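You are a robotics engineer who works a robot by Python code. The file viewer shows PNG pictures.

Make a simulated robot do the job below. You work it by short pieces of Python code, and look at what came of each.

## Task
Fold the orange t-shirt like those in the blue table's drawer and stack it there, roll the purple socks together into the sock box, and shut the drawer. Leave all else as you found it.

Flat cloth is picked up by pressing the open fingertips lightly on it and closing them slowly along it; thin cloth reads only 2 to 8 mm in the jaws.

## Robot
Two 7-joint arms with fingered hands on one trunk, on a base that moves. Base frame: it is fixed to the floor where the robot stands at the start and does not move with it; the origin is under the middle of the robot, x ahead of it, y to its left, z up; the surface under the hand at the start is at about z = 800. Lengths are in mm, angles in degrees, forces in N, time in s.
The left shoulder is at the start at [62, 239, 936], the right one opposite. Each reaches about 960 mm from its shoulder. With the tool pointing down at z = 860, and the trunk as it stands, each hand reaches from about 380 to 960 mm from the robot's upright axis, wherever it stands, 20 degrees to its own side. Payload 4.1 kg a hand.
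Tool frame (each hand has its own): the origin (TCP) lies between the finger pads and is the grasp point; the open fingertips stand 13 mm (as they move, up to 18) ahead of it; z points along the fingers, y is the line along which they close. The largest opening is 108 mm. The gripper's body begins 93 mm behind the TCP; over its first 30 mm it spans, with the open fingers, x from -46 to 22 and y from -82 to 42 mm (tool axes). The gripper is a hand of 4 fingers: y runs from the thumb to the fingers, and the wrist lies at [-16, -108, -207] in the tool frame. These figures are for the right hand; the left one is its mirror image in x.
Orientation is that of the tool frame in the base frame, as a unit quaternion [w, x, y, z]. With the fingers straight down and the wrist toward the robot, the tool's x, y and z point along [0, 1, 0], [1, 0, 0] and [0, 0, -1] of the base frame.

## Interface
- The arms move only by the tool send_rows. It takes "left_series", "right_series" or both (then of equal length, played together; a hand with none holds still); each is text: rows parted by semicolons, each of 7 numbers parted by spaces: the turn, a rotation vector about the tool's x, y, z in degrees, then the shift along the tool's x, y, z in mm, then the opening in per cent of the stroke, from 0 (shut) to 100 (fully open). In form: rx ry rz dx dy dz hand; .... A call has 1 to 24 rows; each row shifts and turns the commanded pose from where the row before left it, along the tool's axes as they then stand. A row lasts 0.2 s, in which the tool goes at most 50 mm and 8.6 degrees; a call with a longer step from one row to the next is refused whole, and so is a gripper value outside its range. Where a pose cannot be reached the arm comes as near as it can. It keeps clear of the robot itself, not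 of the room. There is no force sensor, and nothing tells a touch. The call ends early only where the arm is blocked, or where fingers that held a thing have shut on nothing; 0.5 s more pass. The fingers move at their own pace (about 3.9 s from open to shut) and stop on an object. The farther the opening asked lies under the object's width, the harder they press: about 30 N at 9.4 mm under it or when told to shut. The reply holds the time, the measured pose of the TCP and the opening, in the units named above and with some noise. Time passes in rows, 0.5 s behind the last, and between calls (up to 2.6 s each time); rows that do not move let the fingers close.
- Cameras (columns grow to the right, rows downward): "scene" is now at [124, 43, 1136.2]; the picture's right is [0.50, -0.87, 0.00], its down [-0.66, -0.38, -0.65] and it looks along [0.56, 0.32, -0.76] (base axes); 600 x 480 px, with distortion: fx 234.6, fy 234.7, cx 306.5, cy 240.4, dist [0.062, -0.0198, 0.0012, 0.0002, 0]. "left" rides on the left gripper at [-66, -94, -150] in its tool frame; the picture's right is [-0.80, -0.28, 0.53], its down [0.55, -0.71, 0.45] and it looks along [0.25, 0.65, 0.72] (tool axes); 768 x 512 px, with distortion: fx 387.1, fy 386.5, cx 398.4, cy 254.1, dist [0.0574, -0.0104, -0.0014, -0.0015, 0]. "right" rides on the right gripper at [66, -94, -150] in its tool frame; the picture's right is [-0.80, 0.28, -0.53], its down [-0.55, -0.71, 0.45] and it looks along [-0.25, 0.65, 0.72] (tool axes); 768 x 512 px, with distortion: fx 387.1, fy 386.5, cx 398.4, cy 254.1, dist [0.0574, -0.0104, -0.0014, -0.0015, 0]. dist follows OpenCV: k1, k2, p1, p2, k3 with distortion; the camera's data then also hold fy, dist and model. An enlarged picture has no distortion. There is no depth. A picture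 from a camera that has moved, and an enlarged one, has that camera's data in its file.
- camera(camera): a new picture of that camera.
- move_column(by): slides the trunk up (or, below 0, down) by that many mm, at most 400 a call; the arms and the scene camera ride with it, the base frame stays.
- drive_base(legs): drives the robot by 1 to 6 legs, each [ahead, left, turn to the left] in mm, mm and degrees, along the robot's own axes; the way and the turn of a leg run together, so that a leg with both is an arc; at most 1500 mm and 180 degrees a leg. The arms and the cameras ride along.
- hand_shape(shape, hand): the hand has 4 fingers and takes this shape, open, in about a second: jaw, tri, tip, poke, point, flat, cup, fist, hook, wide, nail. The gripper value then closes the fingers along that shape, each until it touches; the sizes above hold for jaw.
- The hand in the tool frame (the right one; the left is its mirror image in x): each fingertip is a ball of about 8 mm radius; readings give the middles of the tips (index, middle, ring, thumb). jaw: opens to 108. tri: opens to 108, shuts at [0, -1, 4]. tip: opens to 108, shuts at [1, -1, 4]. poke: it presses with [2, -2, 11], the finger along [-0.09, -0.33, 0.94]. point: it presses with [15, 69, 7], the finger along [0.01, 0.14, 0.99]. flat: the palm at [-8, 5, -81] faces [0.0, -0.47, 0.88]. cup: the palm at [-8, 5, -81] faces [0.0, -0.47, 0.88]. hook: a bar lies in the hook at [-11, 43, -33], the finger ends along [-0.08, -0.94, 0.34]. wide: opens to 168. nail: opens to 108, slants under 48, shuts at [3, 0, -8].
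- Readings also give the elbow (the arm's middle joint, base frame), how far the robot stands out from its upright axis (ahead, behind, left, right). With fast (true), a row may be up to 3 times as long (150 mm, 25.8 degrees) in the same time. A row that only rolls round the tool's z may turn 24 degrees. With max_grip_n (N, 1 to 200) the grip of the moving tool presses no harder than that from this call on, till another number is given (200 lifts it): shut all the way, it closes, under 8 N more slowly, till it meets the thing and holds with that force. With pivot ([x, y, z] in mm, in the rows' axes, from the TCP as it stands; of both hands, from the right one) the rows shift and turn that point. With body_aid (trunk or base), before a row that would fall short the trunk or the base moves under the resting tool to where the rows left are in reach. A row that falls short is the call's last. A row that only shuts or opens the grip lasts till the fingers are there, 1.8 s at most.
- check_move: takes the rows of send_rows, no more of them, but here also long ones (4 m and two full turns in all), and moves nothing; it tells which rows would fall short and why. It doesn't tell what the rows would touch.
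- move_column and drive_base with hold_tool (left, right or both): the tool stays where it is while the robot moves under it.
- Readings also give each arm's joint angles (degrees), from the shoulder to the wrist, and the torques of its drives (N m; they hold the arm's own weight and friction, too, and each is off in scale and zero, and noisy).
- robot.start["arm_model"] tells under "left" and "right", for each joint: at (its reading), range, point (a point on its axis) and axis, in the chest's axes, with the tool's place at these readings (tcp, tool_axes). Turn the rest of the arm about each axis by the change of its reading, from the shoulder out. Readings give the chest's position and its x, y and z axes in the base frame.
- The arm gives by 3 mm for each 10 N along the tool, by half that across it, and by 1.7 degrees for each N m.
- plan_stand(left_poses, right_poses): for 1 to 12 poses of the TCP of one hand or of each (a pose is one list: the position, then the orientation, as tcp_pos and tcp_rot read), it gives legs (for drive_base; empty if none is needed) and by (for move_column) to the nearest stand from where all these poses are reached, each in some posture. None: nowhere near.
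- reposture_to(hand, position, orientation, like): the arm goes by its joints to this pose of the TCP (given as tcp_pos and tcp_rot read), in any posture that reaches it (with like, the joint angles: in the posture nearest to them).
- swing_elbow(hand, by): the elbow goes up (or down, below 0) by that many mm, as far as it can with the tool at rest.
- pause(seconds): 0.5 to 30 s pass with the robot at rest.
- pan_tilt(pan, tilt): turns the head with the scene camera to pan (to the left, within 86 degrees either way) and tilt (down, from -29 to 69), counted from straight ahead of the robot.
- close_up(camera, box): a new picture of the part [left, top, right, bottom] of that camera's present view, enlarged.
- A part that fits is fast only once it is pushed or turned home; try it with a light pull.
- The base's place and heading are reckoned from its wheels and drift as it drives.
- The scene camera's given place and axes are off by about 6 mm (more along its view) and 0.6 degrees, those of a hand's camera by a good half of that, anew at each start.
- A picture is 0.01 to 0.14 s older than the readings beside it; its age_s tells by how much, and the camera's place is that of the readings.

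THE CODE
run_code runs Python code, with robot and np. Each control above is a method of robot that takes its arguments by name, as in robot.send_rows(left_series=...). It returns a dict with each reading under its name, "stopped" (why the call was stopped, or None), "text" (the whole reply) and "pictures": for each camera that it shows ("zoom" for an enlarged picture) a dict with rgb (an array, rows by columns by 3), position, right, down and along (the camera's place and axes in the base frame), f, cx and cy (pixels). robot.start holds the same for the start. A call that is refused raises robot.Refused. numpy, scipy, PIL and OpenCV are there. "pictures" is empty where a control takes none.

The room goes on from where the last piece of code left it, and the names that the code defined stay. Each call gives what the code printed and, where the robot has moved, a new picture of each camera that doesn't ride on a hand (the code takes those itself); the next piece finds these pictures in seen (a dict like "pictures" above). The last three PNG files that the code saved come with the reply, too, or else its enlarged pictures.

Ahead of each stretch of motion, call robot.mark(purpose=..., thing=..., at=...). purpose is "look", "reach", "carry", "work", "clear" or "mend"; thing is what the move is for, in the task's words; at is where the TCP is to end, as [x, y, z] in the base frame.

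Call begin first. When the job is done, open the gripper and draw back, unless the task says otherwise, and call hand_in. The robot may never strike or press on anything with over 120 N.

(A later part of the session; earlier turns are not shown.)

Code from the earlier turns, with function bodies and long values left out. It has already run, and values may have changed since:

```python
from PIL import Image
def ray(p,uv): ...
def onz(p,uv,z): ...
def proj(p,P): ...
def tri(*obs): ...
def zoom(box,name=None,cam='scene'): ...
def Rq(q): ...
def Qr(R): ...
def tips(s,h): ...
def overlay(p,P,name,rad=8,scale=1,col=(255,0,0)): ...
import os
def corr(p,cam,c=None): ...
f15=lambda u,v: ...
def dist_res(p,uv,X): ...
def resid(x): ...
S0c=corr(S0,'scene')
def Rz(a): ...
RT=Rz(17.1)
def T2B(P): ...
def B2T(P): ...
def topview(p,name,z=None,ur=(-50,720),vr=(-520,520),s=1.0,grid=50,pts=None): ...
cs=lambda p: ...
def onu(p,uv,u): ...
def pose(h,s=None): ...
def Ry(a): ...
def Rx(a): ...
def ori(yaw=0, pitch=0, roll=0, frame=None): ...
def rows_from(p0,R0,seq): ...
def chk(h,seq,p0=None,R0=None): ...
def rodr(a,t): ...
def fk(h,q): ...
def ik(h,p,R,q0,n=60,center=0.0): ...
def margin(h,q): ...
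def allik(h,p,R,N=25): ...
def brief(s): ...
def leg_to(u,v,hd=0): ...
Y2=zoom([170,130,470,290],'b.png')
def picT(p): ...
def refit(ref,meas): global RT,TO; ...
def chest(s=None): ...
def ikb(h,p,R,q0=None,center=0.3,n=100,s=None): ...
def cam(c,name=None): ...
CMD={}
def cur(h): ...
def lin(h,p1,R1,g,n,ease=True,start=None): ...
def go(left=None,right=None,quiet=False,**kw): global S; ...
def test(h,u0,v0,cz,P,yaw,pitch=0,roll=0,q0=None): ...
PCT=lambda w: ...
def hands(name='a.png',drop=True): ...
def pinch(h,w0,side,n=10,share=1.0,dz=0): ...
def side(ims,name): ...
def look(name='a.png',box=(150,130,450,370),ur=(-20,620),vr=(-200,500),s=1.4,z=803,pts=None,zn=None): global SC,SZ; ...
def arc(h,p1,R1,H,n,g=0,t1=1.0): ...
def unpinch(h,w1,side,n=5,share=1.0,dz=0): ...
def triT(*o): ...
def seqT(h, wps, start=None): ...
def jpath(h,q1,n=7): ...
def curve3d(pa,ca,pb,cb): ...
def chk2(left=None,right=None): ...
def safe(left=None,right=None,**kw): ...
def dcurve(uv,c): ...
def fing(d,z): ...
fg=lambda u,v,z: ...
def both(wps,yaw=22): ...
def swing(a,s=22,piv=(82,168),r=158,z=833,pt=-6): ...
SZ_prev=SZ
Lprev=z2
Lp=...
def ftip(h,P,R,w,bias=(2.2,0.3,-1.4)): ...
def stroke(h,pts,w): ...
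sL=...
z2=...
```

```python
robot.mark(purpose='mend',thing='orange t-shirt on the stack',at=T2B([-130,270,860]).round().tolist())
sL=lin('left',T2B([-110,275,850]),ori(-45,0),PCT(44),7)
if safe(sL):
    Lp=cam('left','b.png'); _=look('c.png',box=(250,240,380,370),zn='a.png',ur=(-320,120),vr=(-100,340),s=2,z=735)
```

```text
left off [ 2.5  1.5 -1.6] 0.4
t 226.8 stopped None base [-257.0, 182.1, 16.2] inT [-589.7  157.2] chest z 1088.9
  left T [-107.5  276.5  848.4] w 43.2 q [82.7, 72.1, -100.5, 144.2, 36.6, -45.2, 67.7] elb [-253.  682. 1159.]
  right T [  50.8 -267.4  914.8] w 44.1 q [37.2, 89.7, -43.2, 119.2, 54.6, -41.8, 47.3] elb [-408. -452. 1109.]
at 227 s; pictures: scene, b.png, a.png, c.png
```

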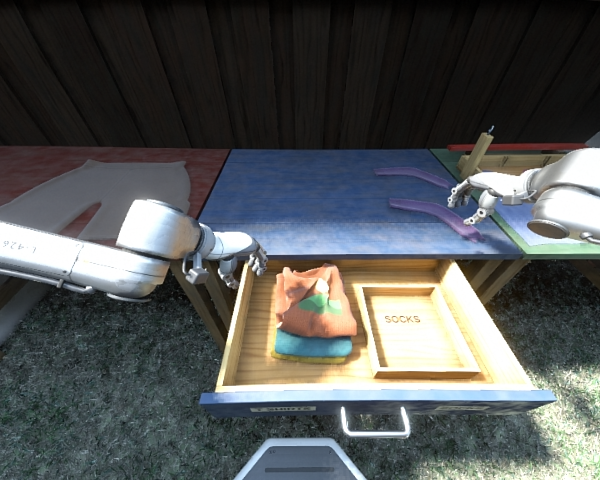

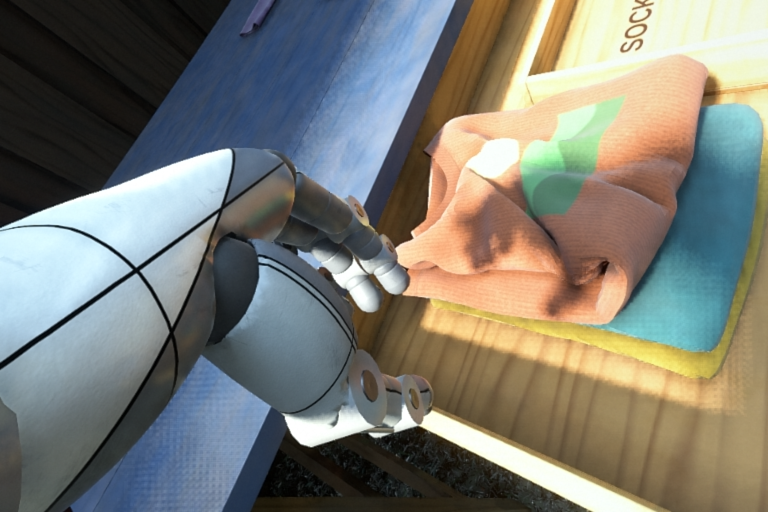

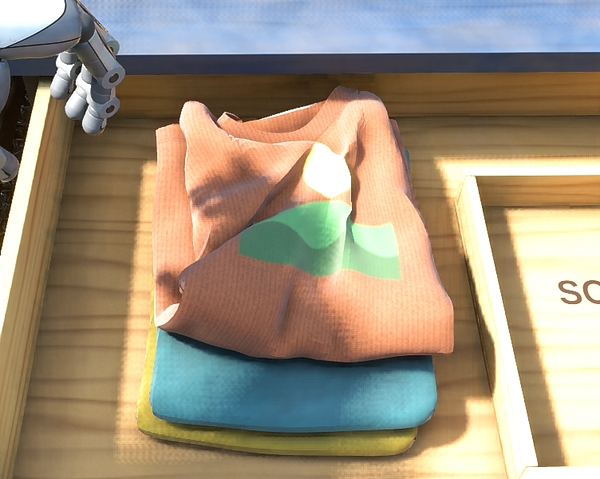

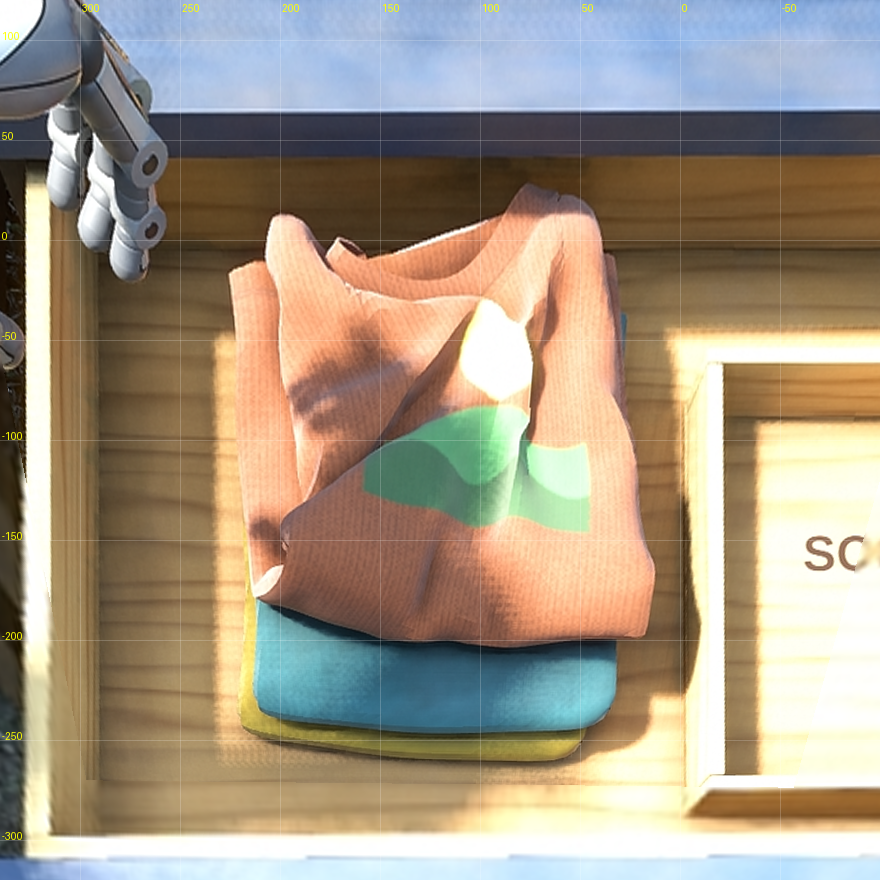

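```python
S=robot.drive_base(legs=[[-120,-30,0]]); CMD.clear()
_=look('c.png',box=(240,200,380,340),zn='a.png',ur=(-320,120),vr=(-100,340),s=2,z=735); brief(S)
```

```text
t 228.2 stopped None base [-367.0, 118.3, 16.2] inT [-713.3  127. ] chest z 1088.9
  left T [-225.7  248.   846.2] w 43.2 q [82.6, 72.0, -100.5, 143.9, 36.6, -45.1, 67.6] elb [-374.  652. 1159.]
  right T [ -66.7 -295.5  912.8] w 44.1 q [37.3, 89.4, -43.3, 119.0, 54.6, -41.9, 47.2] elb [-527. -482. 1108.]
at 228 s; pictures: scene, a.png, c.png
```

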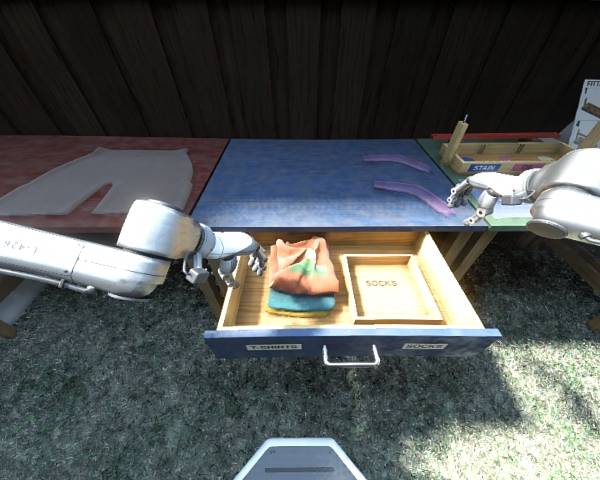

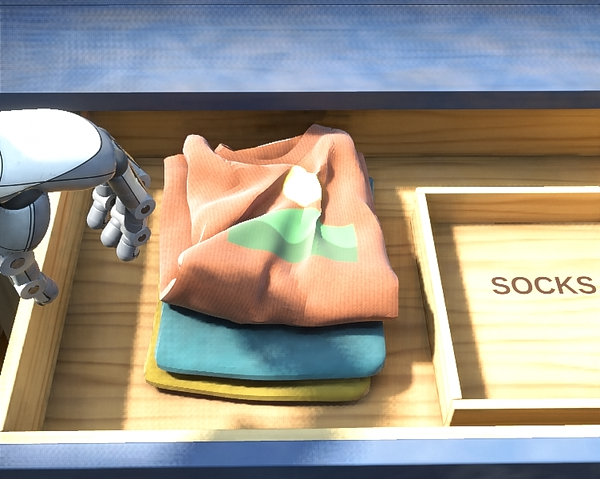

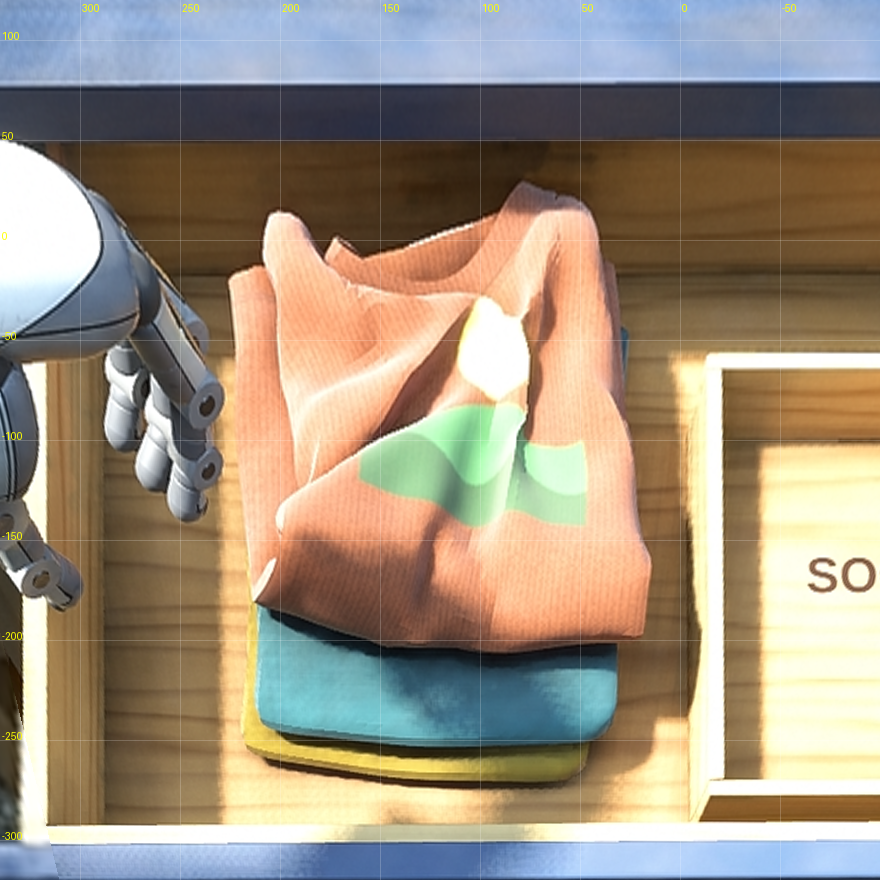

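```python
def ftip(h,P,R,w,bias=(0,0,0)):
    f=np.array([4 if h=='left' else -4,w/2+8,4.]); return np.array(P,float)-(R@f)@RT-bias
sL=seqT('left',stroke('left',[((-140,174,800),-28,-25,10),((-138,172,755),-28,-25,2),((-140,172,737),-28,-25,2),((-180,183,736),-28,-25,5),((-210,191,735),-28,-25,4)],44))
sR=seqT('right',stroke('right',[((-147,42,800),28,-25,10),((-145,47,755),28,-25,2),((-147,47,737),28,-25,2),((-178,56,736),28,-25,5),((-200,63,735),28,-25,4)],44))
if safe(sL,sR):
    HP=hands('b.png'); _=look('c.png',box=(240,200,380,340),zn='a.png',ur=(-320,120),vr=(-100,340),s=2,z=735); print(B2T(tips(S,'left')),B2T(tips(S,'right')))
```

```text
left off [-2.1 -1.3  1.7] 0.4
  right off [-2.1 -0.6  2. ] 0.3
t 233.9 stopped None base [-367.0, 118.3, 16.2] inT [-713.3  127. ] chest z 1088.9
  left T [-236.5  198.1  753. ] w 44.1 q [88.0, 47.5, -105.6, 129.8, 60.2, -59.2, 81.0] elb [-272.  524. 1139.]
  right T [-226.5   53.9  753.3] w 45.2 q [57.5, 42.9, -69.2, 127.4, 56.9, -88.6, 63.9] elb [-315. -298.  966.]
[[-217.8  179.5  737.6]
 [-209.1  194.7  737.1]
 [-199.8  208.8  739.8]
 [-260.1  214.4  763.1]] [[-207.3   72.5  736.4]
 [-198.8   57.6  737.2]
 [-190.4   42.3  741.2]
 [-250.6   38.3  763.4]]
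at 234 s; pictures: scene, b.png, a.png, c.png
```

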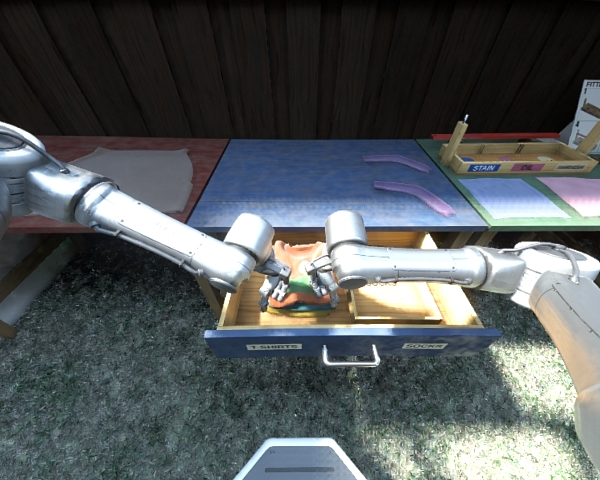

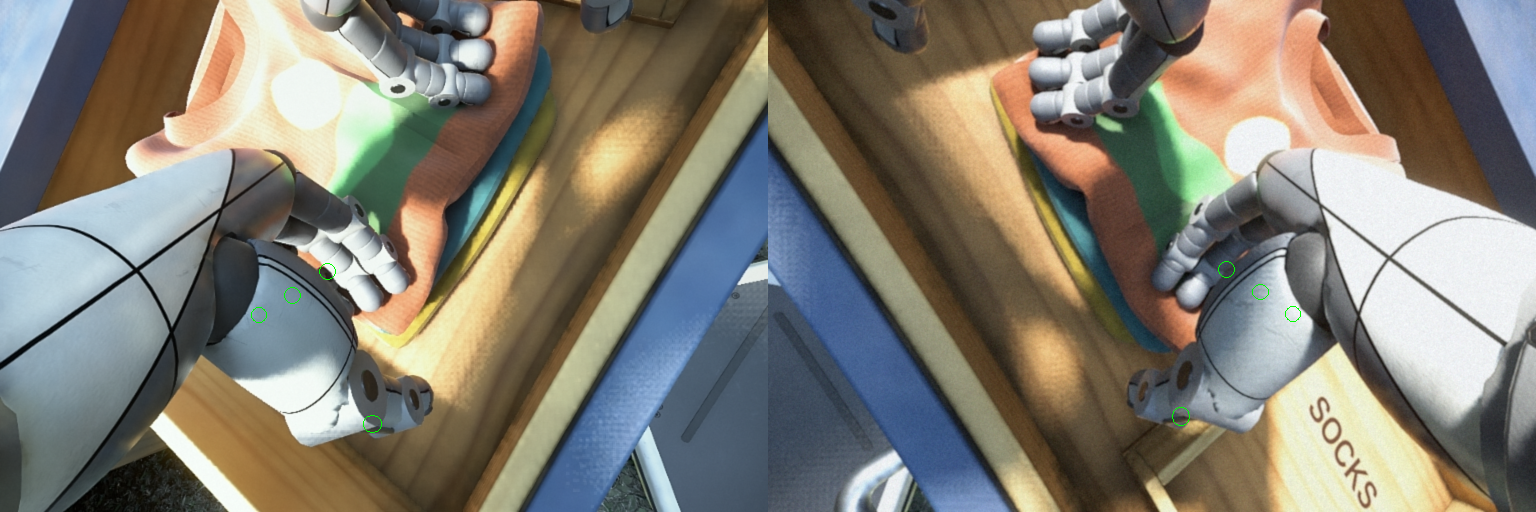

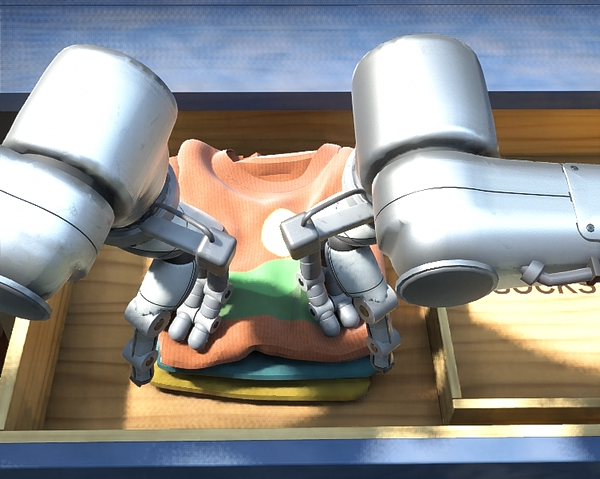

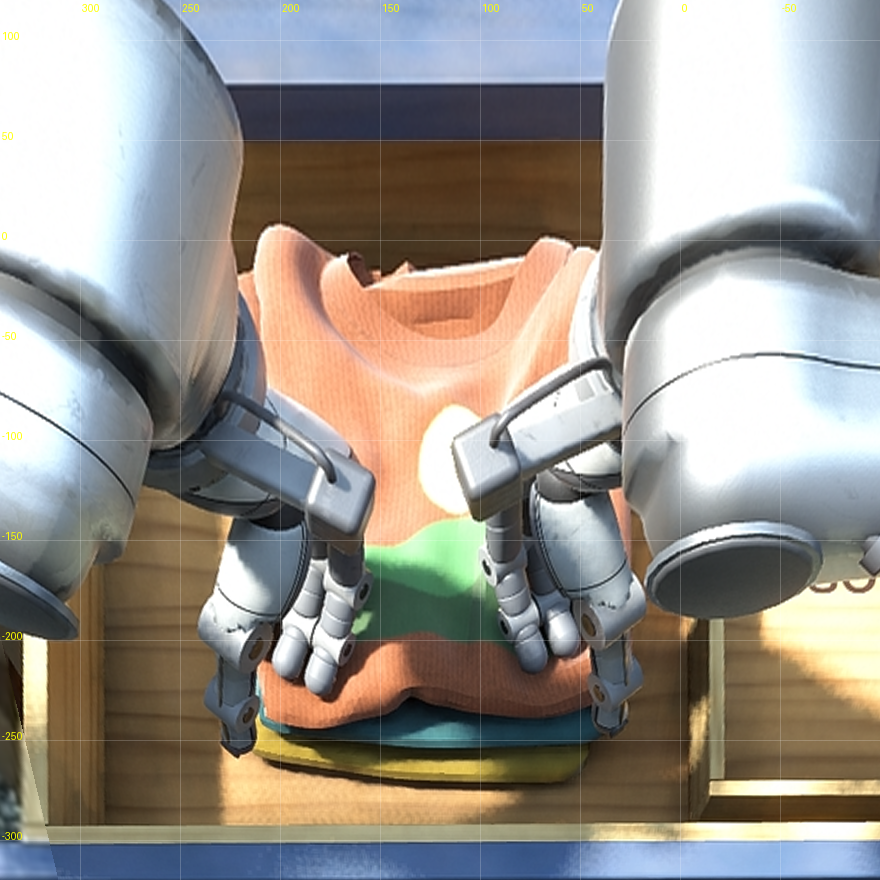

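```python
sL=seqT('left',stroke('left',[((-208,195,728),-28,-25,2),((-208,195,775),-28,-22,2),((-70,195,810),-25,0,6)],44))
sR=seqT('right',stroke('right',[((-200,59,728),28,-25,2),((-200,59,775),28,-22,2),((-70,55,810),25,0,6)],44))
if safe(sL,sR):
    HP=hands('b.png'); _=look('c.png',box=(240,200,380,340),zn='a.png',ur=(-320,120),vr=(-100,340),s=2,z=735)
```

```text
left off [-3.1 -0.9  2. ] 0.2
  right off [-2.2 -2.   2.6] 0.3
t 236.4 stopped None base [-367.0, 118.3, 16.2] inT [-713.3  127. ] chest z 1088.4
  left T [-101.9  203.1  816. ] w 43.8 q [85.1, 55.1, -100.8, 123.0, 37.9, -51.9, 84.5] elb [-298.  571. 1138.]
  right T [-101.    43.9  816.6] w 44.9 q [56.2, 47.8, -62.9, 122.7, 39.8, -74.5, 59.6] elb [-330. -327.  977.]
at 236 s; pictures: scene, b.png, a.png, c.png
```

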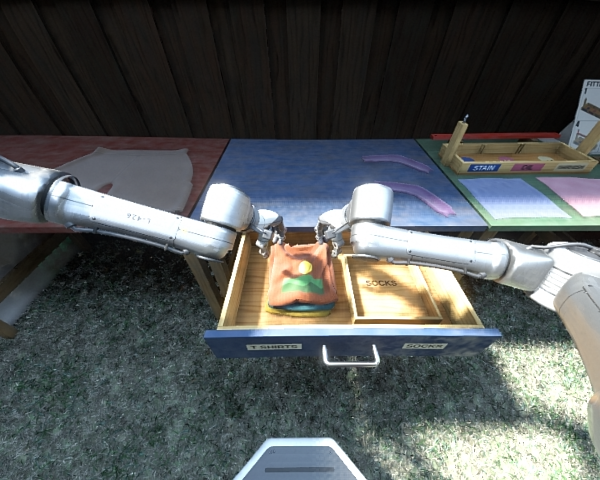

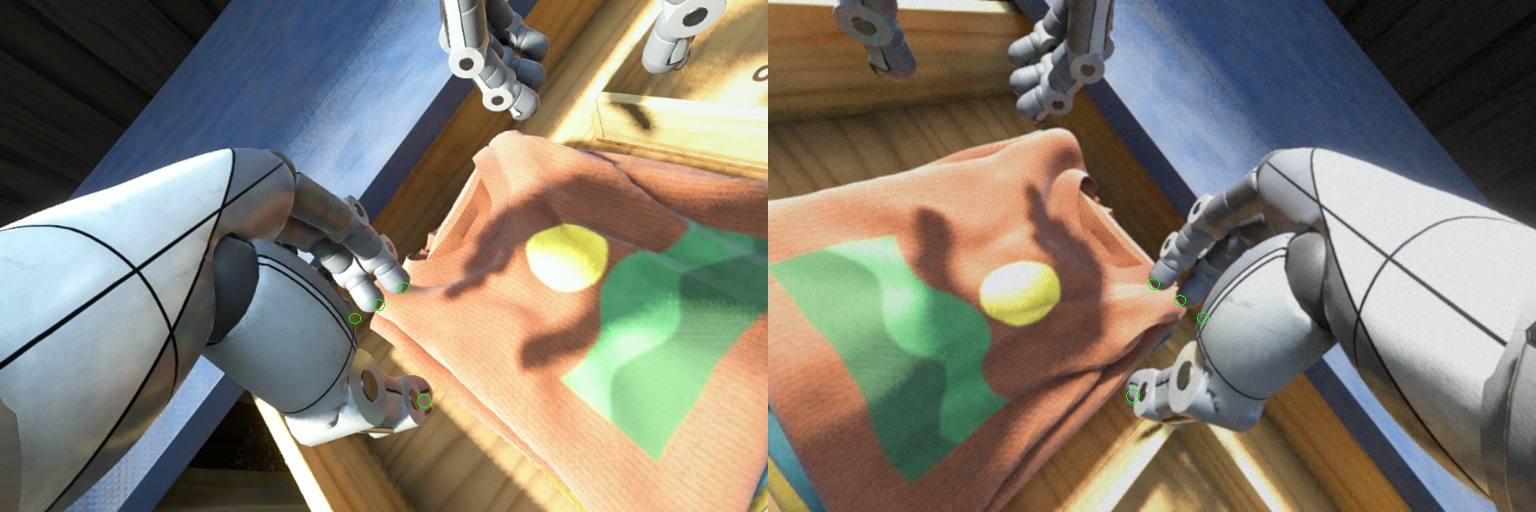

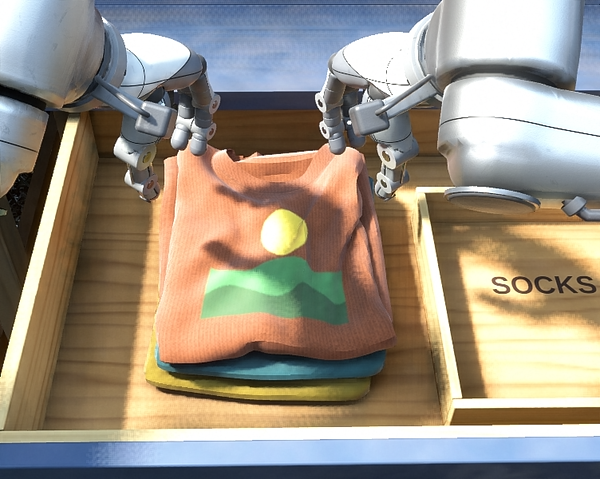

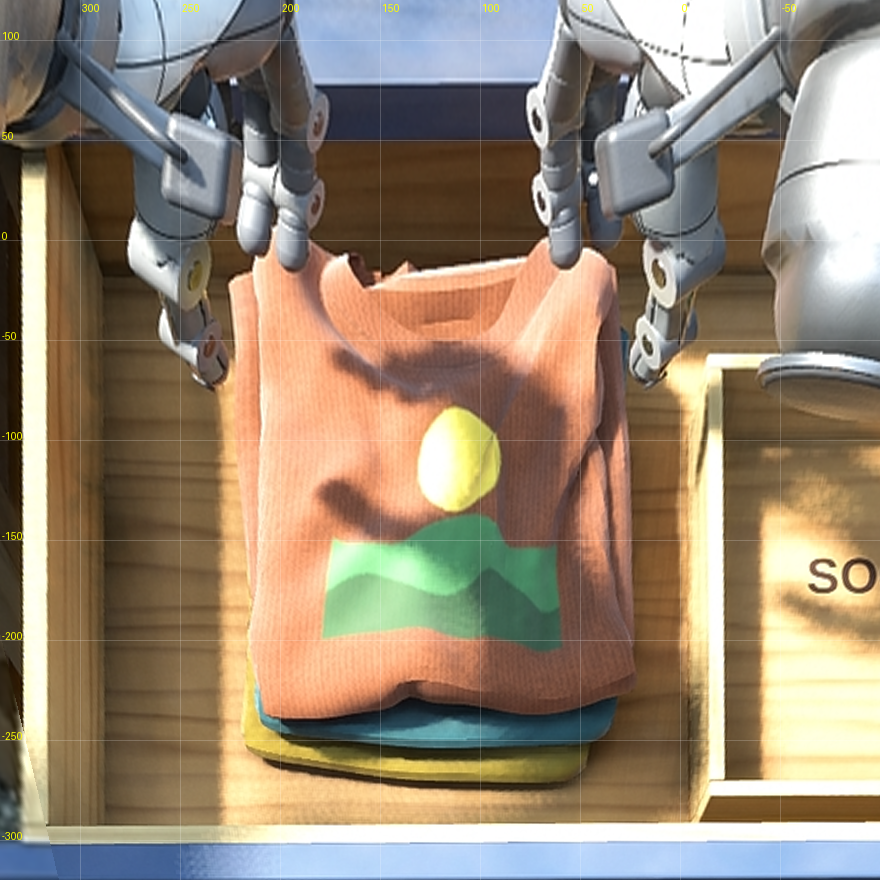

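```python
L_,R_=HP['left'],HP['right']
for nm,a,b in [('sun',(567,257),(252,292)),('print TL',(562,378),(128,237)),('print TR',(691,222),(233,400)),('print BL',(657,461),(0,262)),('collar L',(407,259),(315,172)),('shoulder L',(372,322),(292,130)),('shoulder R',(512,131),(416,312)),('collar R',(476,158),(384,265)),('neck',(497,235),(292,232))]:
    print(nm,triT((L_,a),(R_,b)))
za=zoom([380,100,600,280],cam='left'); zb=zoom([200,100,420,280],cam='right'); side([za,zb],'a.png')
```

```text
sun (array([-113.6,  110. ,  740.2]), [0.3, 0.3])
print TL (array([-148.7,  171.4,  735.6]), [0.2, 0.2])
print TR (array([-155.3,   64.3,  738.3]), [0.3, 0.3])
print BL (array([-198.2,  177.4,  739.9]), [0.9, 0.9])
collar L (array([-21.3, 165.8, 750.8]), [1.2, 1.2])
shoulder L (array([  7.8, 223.9, 716.8]), [5.8, 5.8])
shoulder R (array([-14.5,  33.1, 736.8]), [0.0, 0.0])
collar R (array([-27.4,  77. , 760. ]), [3.5, 3.5])
neck (array([-83.9, 124.7, 769.4]), [0.0, 0.0])
at 236 s; pictures: a.png
```

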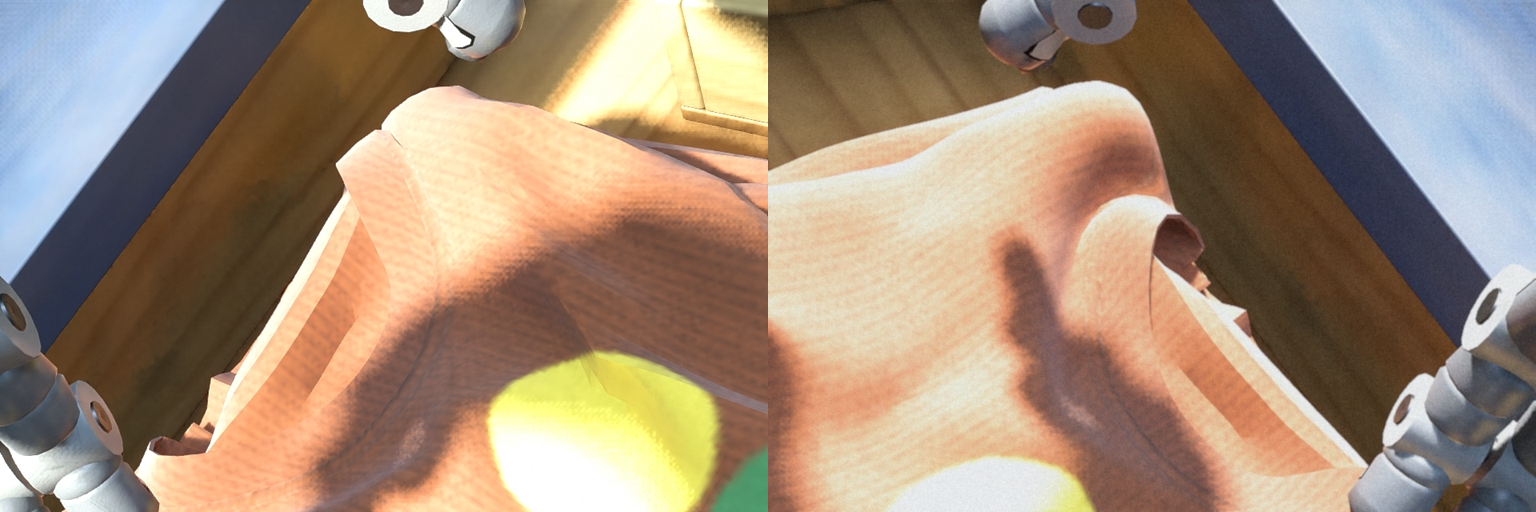

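```python
bL=(-2.5,-1,2); bR=(-2.2,-1.5,2.3)
def stroke(h,pts,w,bias=(0,0,0)):
    return [(ftip(h,P,ori(yw,pt),w,bias),ori(yw,pt),w,n) for P,yw,pt,n in pts]
sL=seqT('left',stroke('left',[((-42,186,785),-25,10,5),((-36,187,755),-25,10,2),((-31,191,733),-25,10,3),((-31,191,733),-25,10,1),((-45,192,790),-25,10,3),((-95,215,835),-25,5,3)],16,bL))
sR=seqT('right',stroke('right',[((-42,62,785),25,10,5),((-36,61,755),25,10,2),((-31,57,733),25,10,3),((-31,57,733),25,10,1),((-45,56,790),25,10,3),((-95,30,835),25,5,3)],16,bR))
if safe(sL,sR):
    HP=hands('b.png'); _=look('c.png',box=(240,200,380,340),zn='a.png',ur=(-320,120),vr=(-100,340),s=2,z=735)
```

```text
left off [-2.8 -1.7  2. ] 0.2
  right off [-1.9 -1.7  2.7] 0.4
t 240.4 stopped None base [-367.1, 118.3, 16.2] inT [-713.4  127. ] chest z 1090.0
  left T [-111.8  217.6  837.6] w 15.9 q [82.6, 59.7, -98.9, 128.0, 30.3, -53.3, 87.1] elb [-317.  598. 1136.]
  right T [-111.2   26.6  838. ] w 14.2 q [53.4, 52.4, -61.3, 128.2, 35.3, -72.1, 61.6] elb [-350. -354.  982.]
at 240 s; pictures: scene, b.png, a.png, c.png
```

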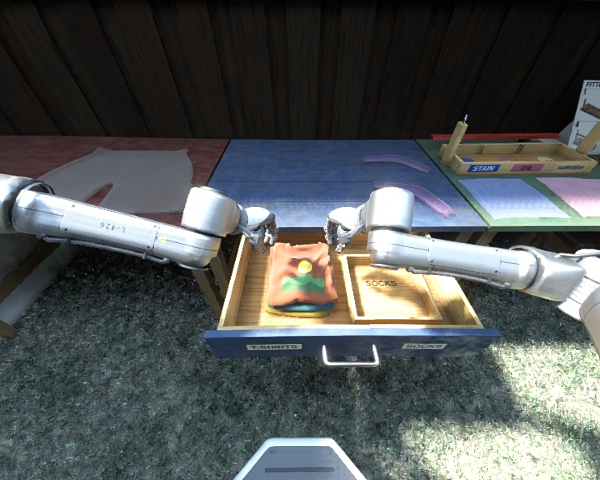

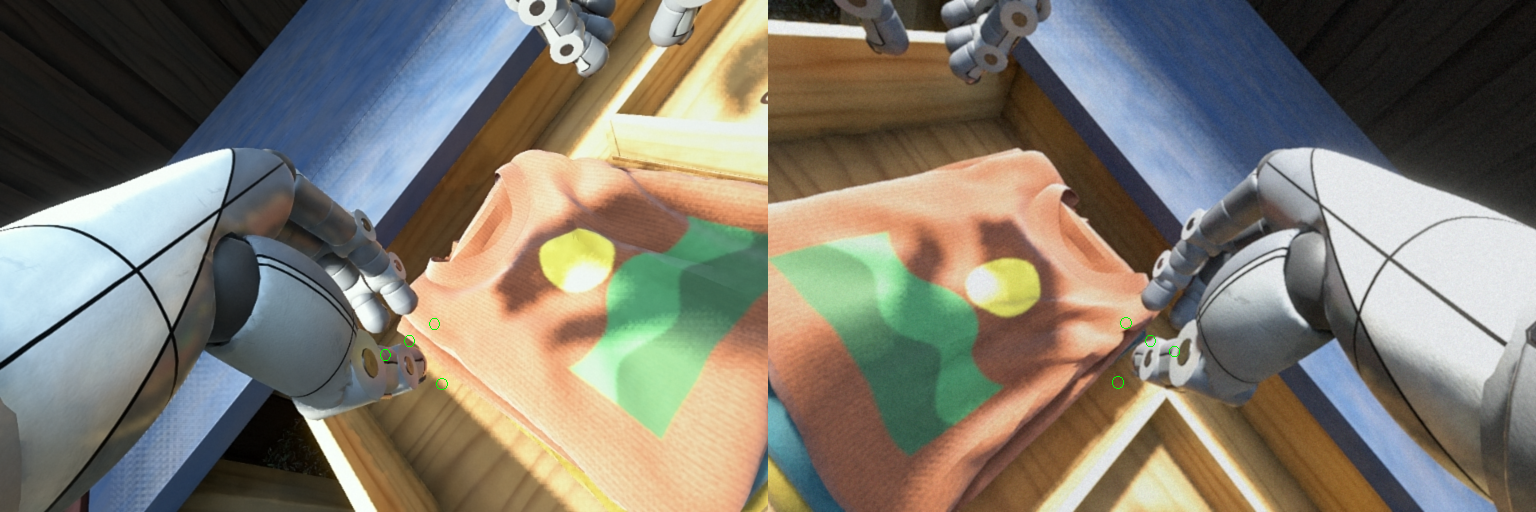

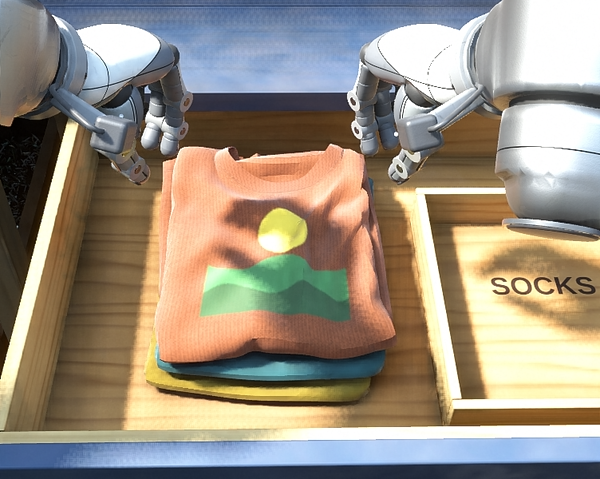

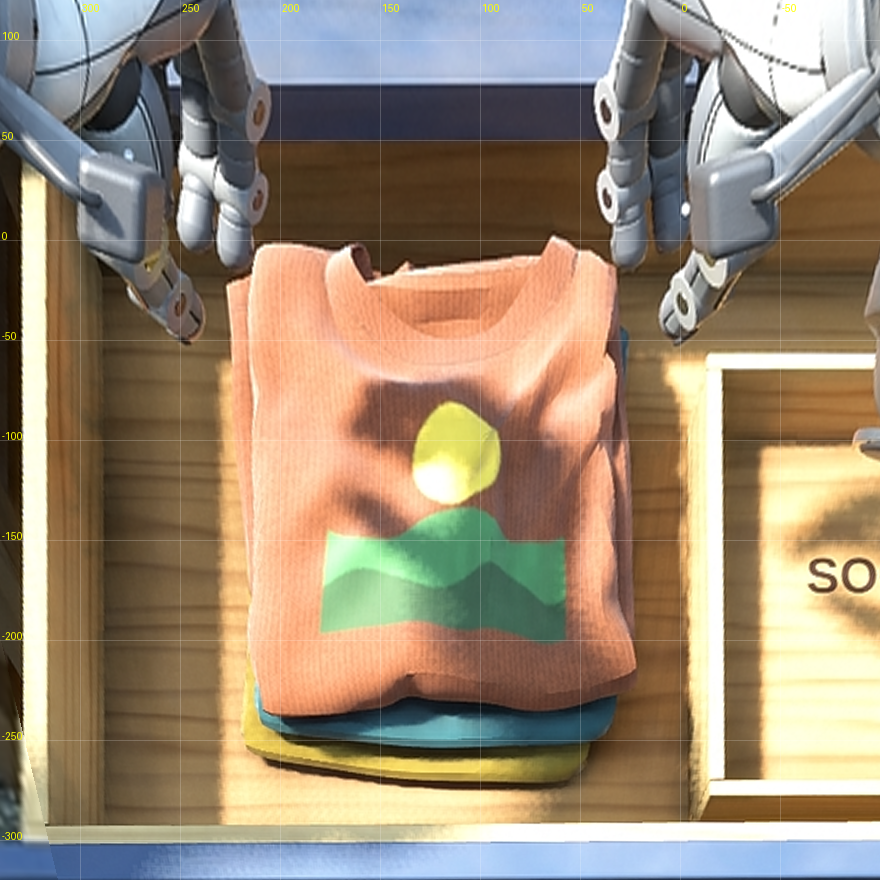

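```python
L_,R_=HP['left'],HP['right']
print(triT((L_,(430,262)),(R_,(300,187))),triT((L_,(497,168)),(R_,(379,274))),triT((L_,(576,260)),(R_,(236,287))))
for z in (200,250,300): print('column foot',z,B2T(onz(Lprev,[(590,187),(728,208),(757,140)],z))-[-589.7,157.2,0])
print('legs',B2T(onz(SC,[(428,318),(440,322),(420,312)],0)))
S1c=cs(Y2); print('legs old',B2T(onz(S0c,[(396,378),(404,384),(416,388),(424,390)],0)))
_=look('c.png',box=(350,130,520,240),zn='a.png',ur=(-20,600),vr=(-620,-80),s=1.6,z=805)
```

```text
(array([ -8.6, 165.1, 741.9]), [0.7, 0.7]) (array([ -1.6,  62.9, 742.4]), [0.2, 0.2]) (array([-109. ,  111.3,  737.5]), [0.3, 0.3])
column foot 200 [[-104.9 -144.4  200. ]
 [ -98.2  106.1  200. ]
 [-254.9  103.3  200. ]]
column foot 250 [[ -73.7 -123.   250. ]
 [ -67.4  112.3  250. ]
 [-214.6  109.7  250. ]]
column foot 300 [[ -42.5 -101.7  300. ]
 [ -36.6  118.5  300. ]
 [-174.3  116.   300. ]]
legs [[ 103.3 -614.1    0. ]
 [  79.7 -673.     0. ]
 [ 140.7 -581.6    0. ]]
legs old [[  47.8 -421.     0. ]
 [  33.7 -452.3    0. ]
 [  31.1 -499.     0. ]
 [  31.8 -529.8    0. ]]
at 240 s; pictures: a.png, c.png
```

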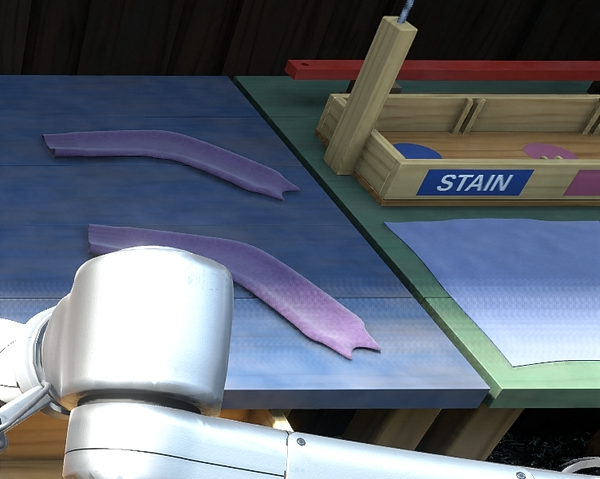

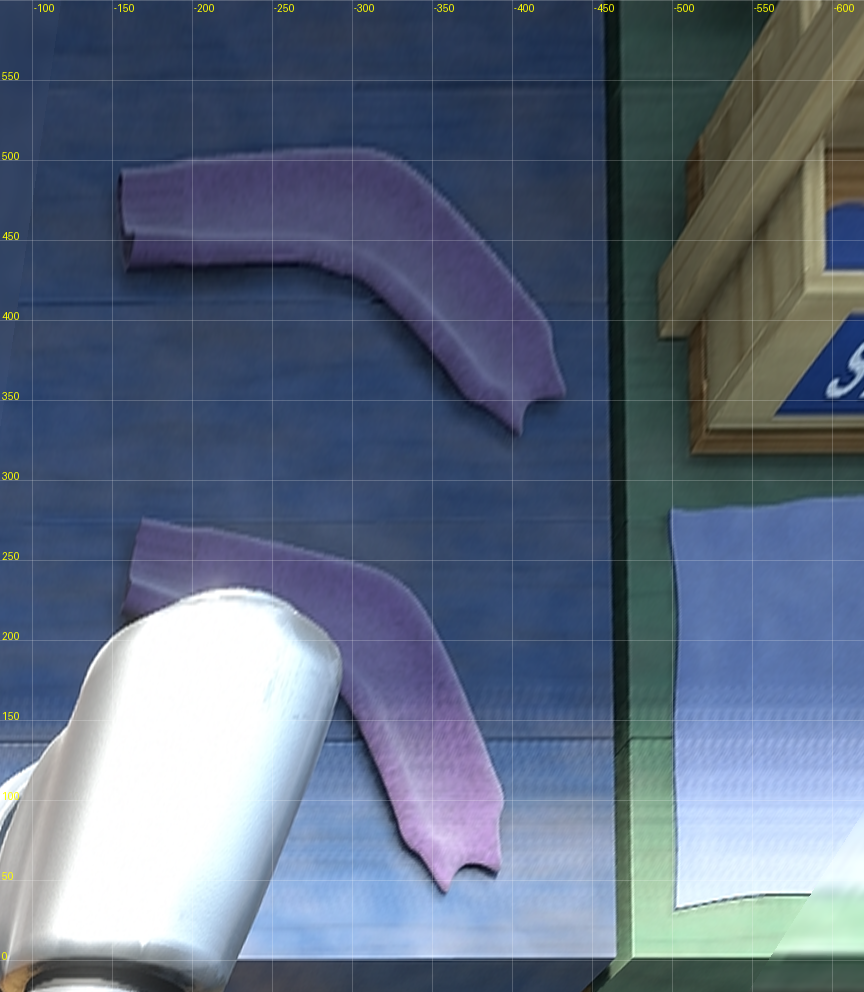

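```python
def camfrom(h,pT,R):
    base=HP[h]; p0,R0=pose(h); q=dict(base)
    q['position']=T2B(pT)+R@(R0.T@(base['position']-p0))
    for k in ('right','down','along'): q[k]=R@(R0.T@base[k])
    return q
cq=camfrom('left',(-74.2,124.8,832.5),ori(-180,0))
for x in (135,100,50,0,-40): print(x,onu(cq,[(170,28),(195,32),(135,5),(222,3)],-589.7+x)[:,1:].ravel())
print('column',onu(cq,[(222,3),(350,140),(445,62),(395,0)],-589.7-40))
print(B2T(onz(cq,[(0,0),(100,0),(300,0)],1000)))
```

```text
135 [ 39.5 916.4  54.1 900.9  33.1 944.7  94.2 901.4]
100 [ 28.3 911.6  43.9 894.9  21.4 942.   87.  895.6]
50 [ 12.2 904.8  29.4 886.5   4.7 938.2  76.7 887.2]
0 [ -3.8 898.   14.9 878.  -12.  934.3  66.5 878.8]
-40 [-16.7 892.5   3.3 871.3 -25.4 931.3  58.2 872. ]
column [[-629.7   58.2  872. ]
 [-629.7   58.5  600.6]
 [-629.7  272.3  600. ]
 [-629.7  251.7  729.4]]
[[-345.7   10.2 1000. ]
 [ 517.1  377.6 1000. ]
 [  93.   197.4 1000. ]]
at 240 s; pictures: none, as the robot has not moved
```

```python
robot.mark(purpose='reach',thing='purple socks',at=T2B([450,-190,815]).round().tolist())
sL=lin('left',T2B([-50,300,910]),ori(-15,3),PCT(34),5); sR=lin('right',T2B([-50,-60,910]),ori(35,3),PCT(36),5)
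if safe(sL,sR):
    S=robot.drive_base(legs=[leg_to(-395,-270)]); CMD.clear(); brief(S)
    _=look('c.png',box=(200,160,420,330),zn='a.png',ur=(-20,600),vr=(-560,-20),s=1.6,z=805)
```

```text
left off [-3.5 -1.7  2. ] 0.2
  right off [-2.8 -1.3  3.6] 0.3
t 241.9 stopped None base [-367.1, 118.3, 16.2] inT [-713.4  127. ] chest z 1088.7
  left T [-53.5 298.3 912. ] w 31.9 q [92.8, 68.2, -98.9, 122.6, 50.2, -50.4, 78.6] elb [-352.  622. 1201.]
  right T [-52.8 -61.3 913.6] w 33.9 q [61.4, 64.9, -54.6, 118.2, 65.5, -59.9, 34.2] elb [-371. -398. 1067.]
t 244.9 stopped None base [59.5, -174.8, 16.6] inT [-386.9 -274.6] chest z 1088.8
  left T [264.9 -95.5 913. ] w 31.9 q [92.9, 68.2, -98.9, 122.7, 50.1, -50.5, 78.7] elb [ -36.  225. 1201.]
  right T [ 268.6 -455.2  914.4] w 33.9 q [61.4, 64.9, -54.7, 118.4, 65.2, -60.1, 34.4] elb [ -45. -795. 1067.]
at 245 s; pictures: scene, a.png, c.png
```

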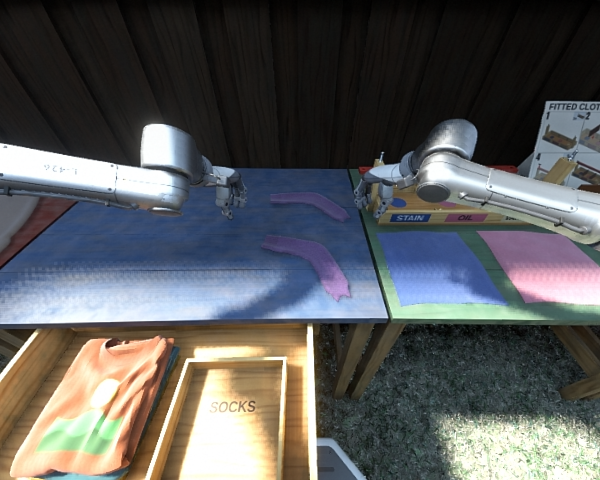

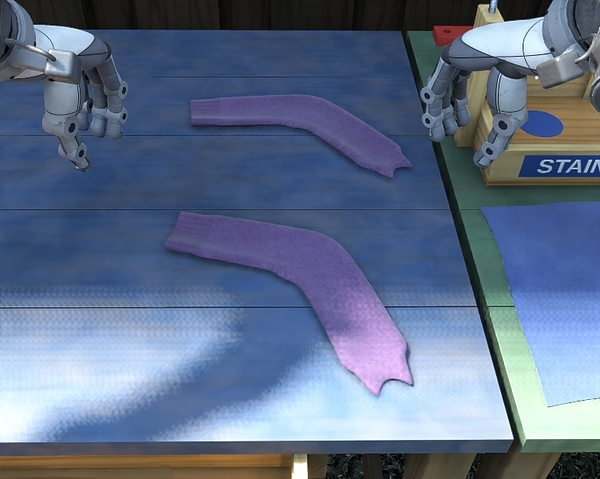

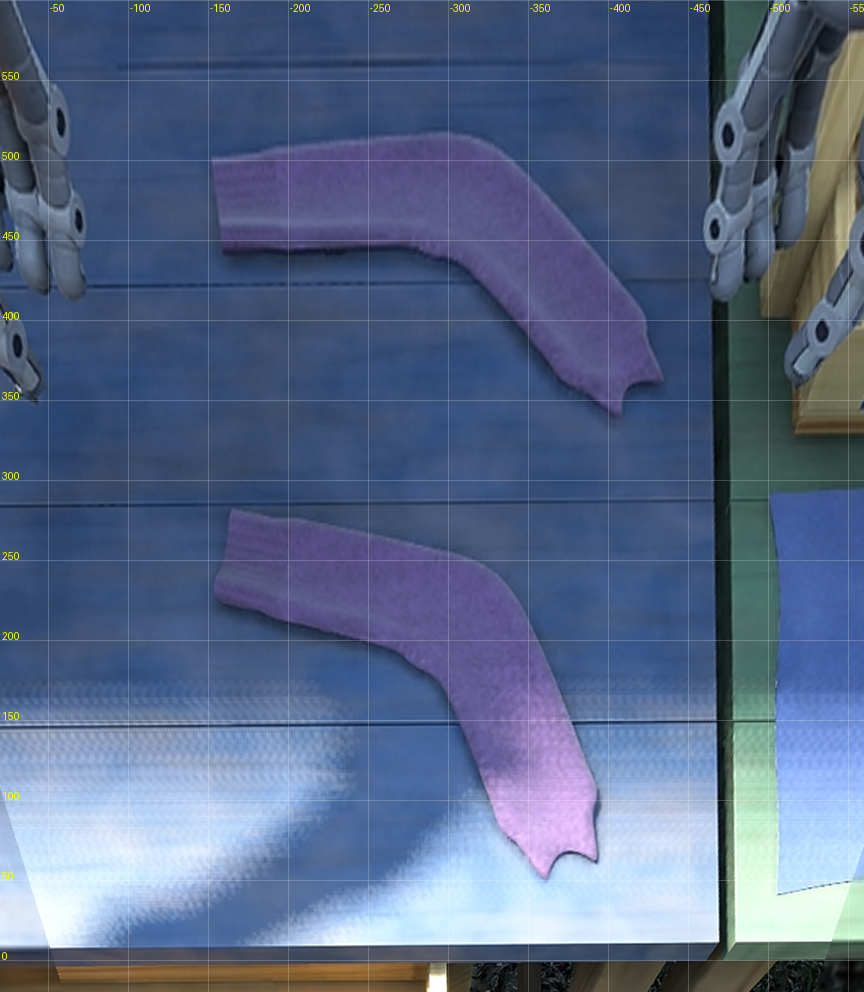

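```python
RL=ori(-3,4); RR=ori(43,1)
gL=np.array([456,-197,0.]); gR=np.array([384,-388,0.])
sL=lin('left',T2B(gL+[0,0,848]),RL,PCT(24),7); sR=lin('right',T2B(gR+[0,0,848]),RR,PCT(34),7)
if safe(sL,sR):
    HP=hands('a.png')
    a=topview(HP['left'],'_l.png',z=806,ur=(330,560),vr=(-380,-120),s=2.6,grid=20,pts=B2T(tips(S,'left')))
    b=topview(HP['right'],'_r.png',z=806,ur=(310,540),vr=(-490,-230),s=2.6,grid=20,pts=B2T(tips(S,'right')))
    side([np.array(Image.open('_l.png')),np.array(Image.open('_r.png'))],'b.png'); os.remove('_l.png'); os.remove('_r.png')
    print(B2T(tips(S,'left')),B2T(tips(S,'right')))
```

```text
left off [-0.4 -1.  -1.2] 0.4
  right off [ 0.6 -0.  -0.7] 0.2
t 246.9 stopped None base [59.3, -174.7, 16.6] inT [-387.  -274.4] chest z 1088.8
  left T [ 455.6 -198.   846.8] w 23.5 q [89.6, 33.9, -97.9, 73.8, 58.9, -48.5, 74.9] elb [  76.   42. 1127.]
  right T [ 384.6 -388.   847.3] w 33.1 q [68.0, 44.5, -60.5, 87.0, 71.0, -55.8, 13.0] elb [  36. -685. 1034.]
[[ 475.6 -207.9  844.5]
 [ 475.7 -189.8  843.2]
 [ 477.6 -171.9  846.8]
 [ 436.  -196.1  842.6]] [[ 397.3 -365.3  843.8]
 [ 409.5 -378.2  844.2]
 [ 422.1 -390.1  847.7]
 [ 367.1 -407.3  844.2]]
at 247 s; pictures: scene, a.png, b.png
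```

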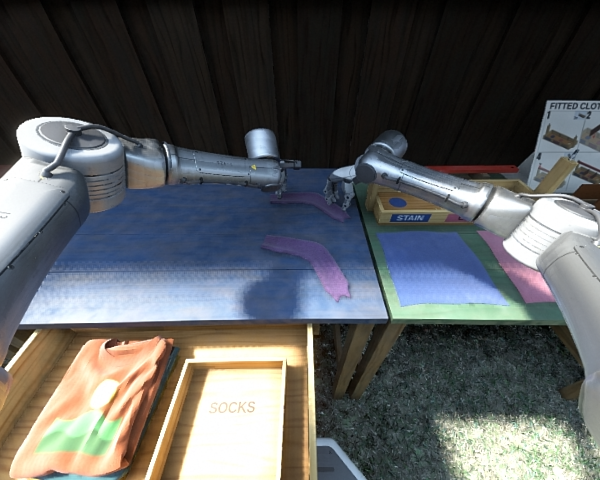

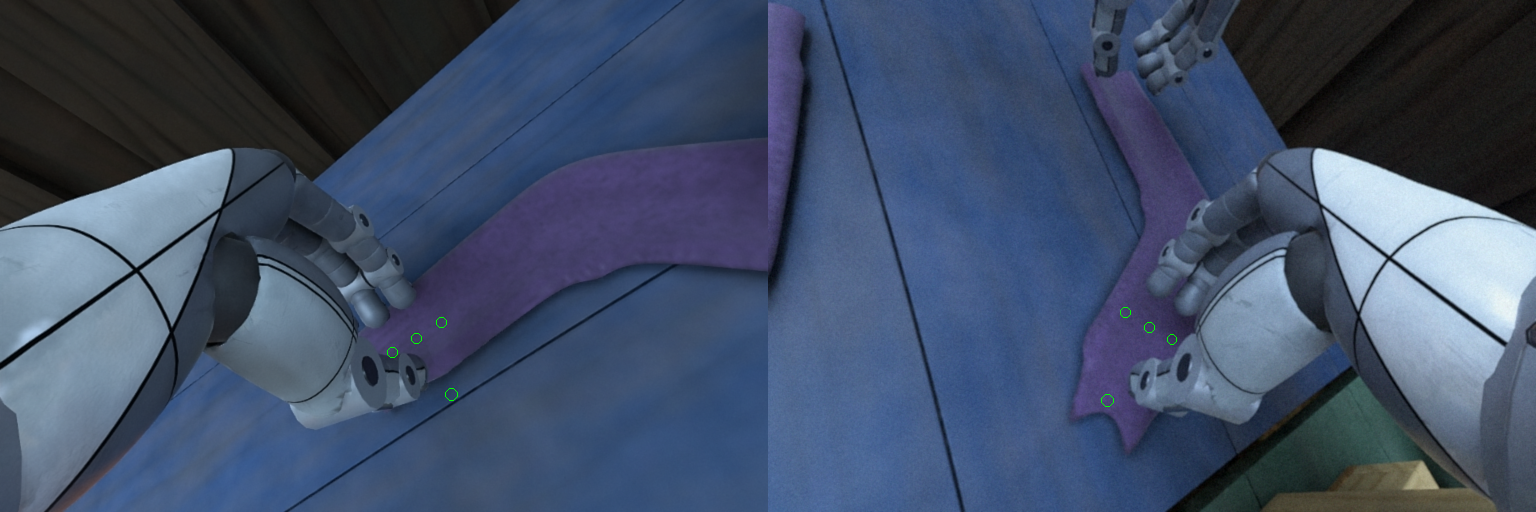

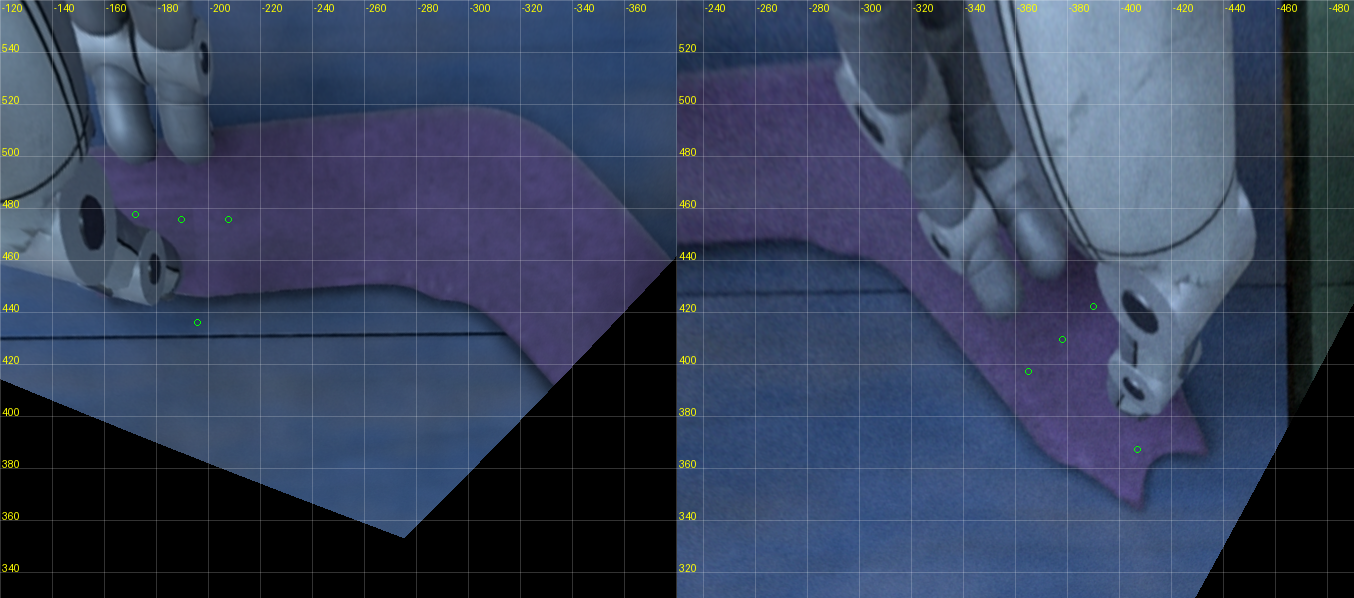

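```python
RL=ori(-3,6)
sL=lin('left',T2B(gL+[7,0,813]),RL,PCT(27),4); sR=lin('right',T2B(gR+[0,1,813.3]),RR,PCT(34),4)
if safe(sL,sR):
    print(B2T(tips(S,'left')),B2T(tips(S,'right')))
    go(left=pinch('left',27,+1,n=8,share=0.3),right=pinch('right',34,+1,n=8,share=0.4)); print(S['left_fingertips'],S['right_fingertips'])
    z1=zoom([260,200,620,460],cam='left'); z2=zoom([190,200,550,460],cam='right'); side([z1,z2],'b.png')
```

```text
left off [ 0.4 -1.3  2.9] 0.3
  right off [ 0.4 -1.2  1.2] 0.2
t 248.2 stopped None base [59.3, -174.7, 16.6] inT [-387.  -274.4] chest z 1088.8
  left T [ 463.4 -198.3  815.9] w 27.8 q [86.6, 32.1, -99.1, 71.1, 53.3, -45.1, 78.4] elb [  77.   37. 1103.]
  right T [ 384.4 -388.2  814.5] w 33.3 q [65.6, 43.1, -61.3, 85.6, 68.8, -53.3, 12.4] elb [  33. -681. 1015.]
[[ 483.7 -208.7  814.2]
 [ 486.2 -189.3  814. ]
 [ 487.3 -172.4  817.2]
 [ 441.5 -196.6  810.6]] [[ 397.2 -365.5  811.1]
 [ 409.3 -378.3  811.5]
 [ 421.9 -390.2  815. ]
 [ 367.8 -406.4  811. ]]
  left off [ 0.9 -2.1  0.1] 0.3
  right off [ 1.  -1.2  0.2] 0.2
t 251.6 stopped None base [59.4, -174.7, 16.6] inT [-386.9 -274.4] chest z 1088.6
  left T [ 467.9 -199.3  813.1] w 4.9 q [86.4, 31.6, -99.1, 69.8, 53.4, -44.5, 77.9] elb [  78.   34. 1100.]
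  right T [ 390.  -383.6  813.5] w 3.8 q [66.0, 42.1, -61.4, 84.2, 69.0, -53.3, 11.9] elb [  37. -675. 1015.]
[[-3.8, 10.9, 3.8], [9.8, 6.8, 1.2], [27.7, 4.9, 0.4], [-1.2, -4.7, 0.4]] [[13.1, 9.0, 3.9], [-9.1, 9.3, 2.8], [-26.5, 7.6, 0.7], [2.6, 2.4, -0.3]]
at 252 s; pictures: scene, b.png
```

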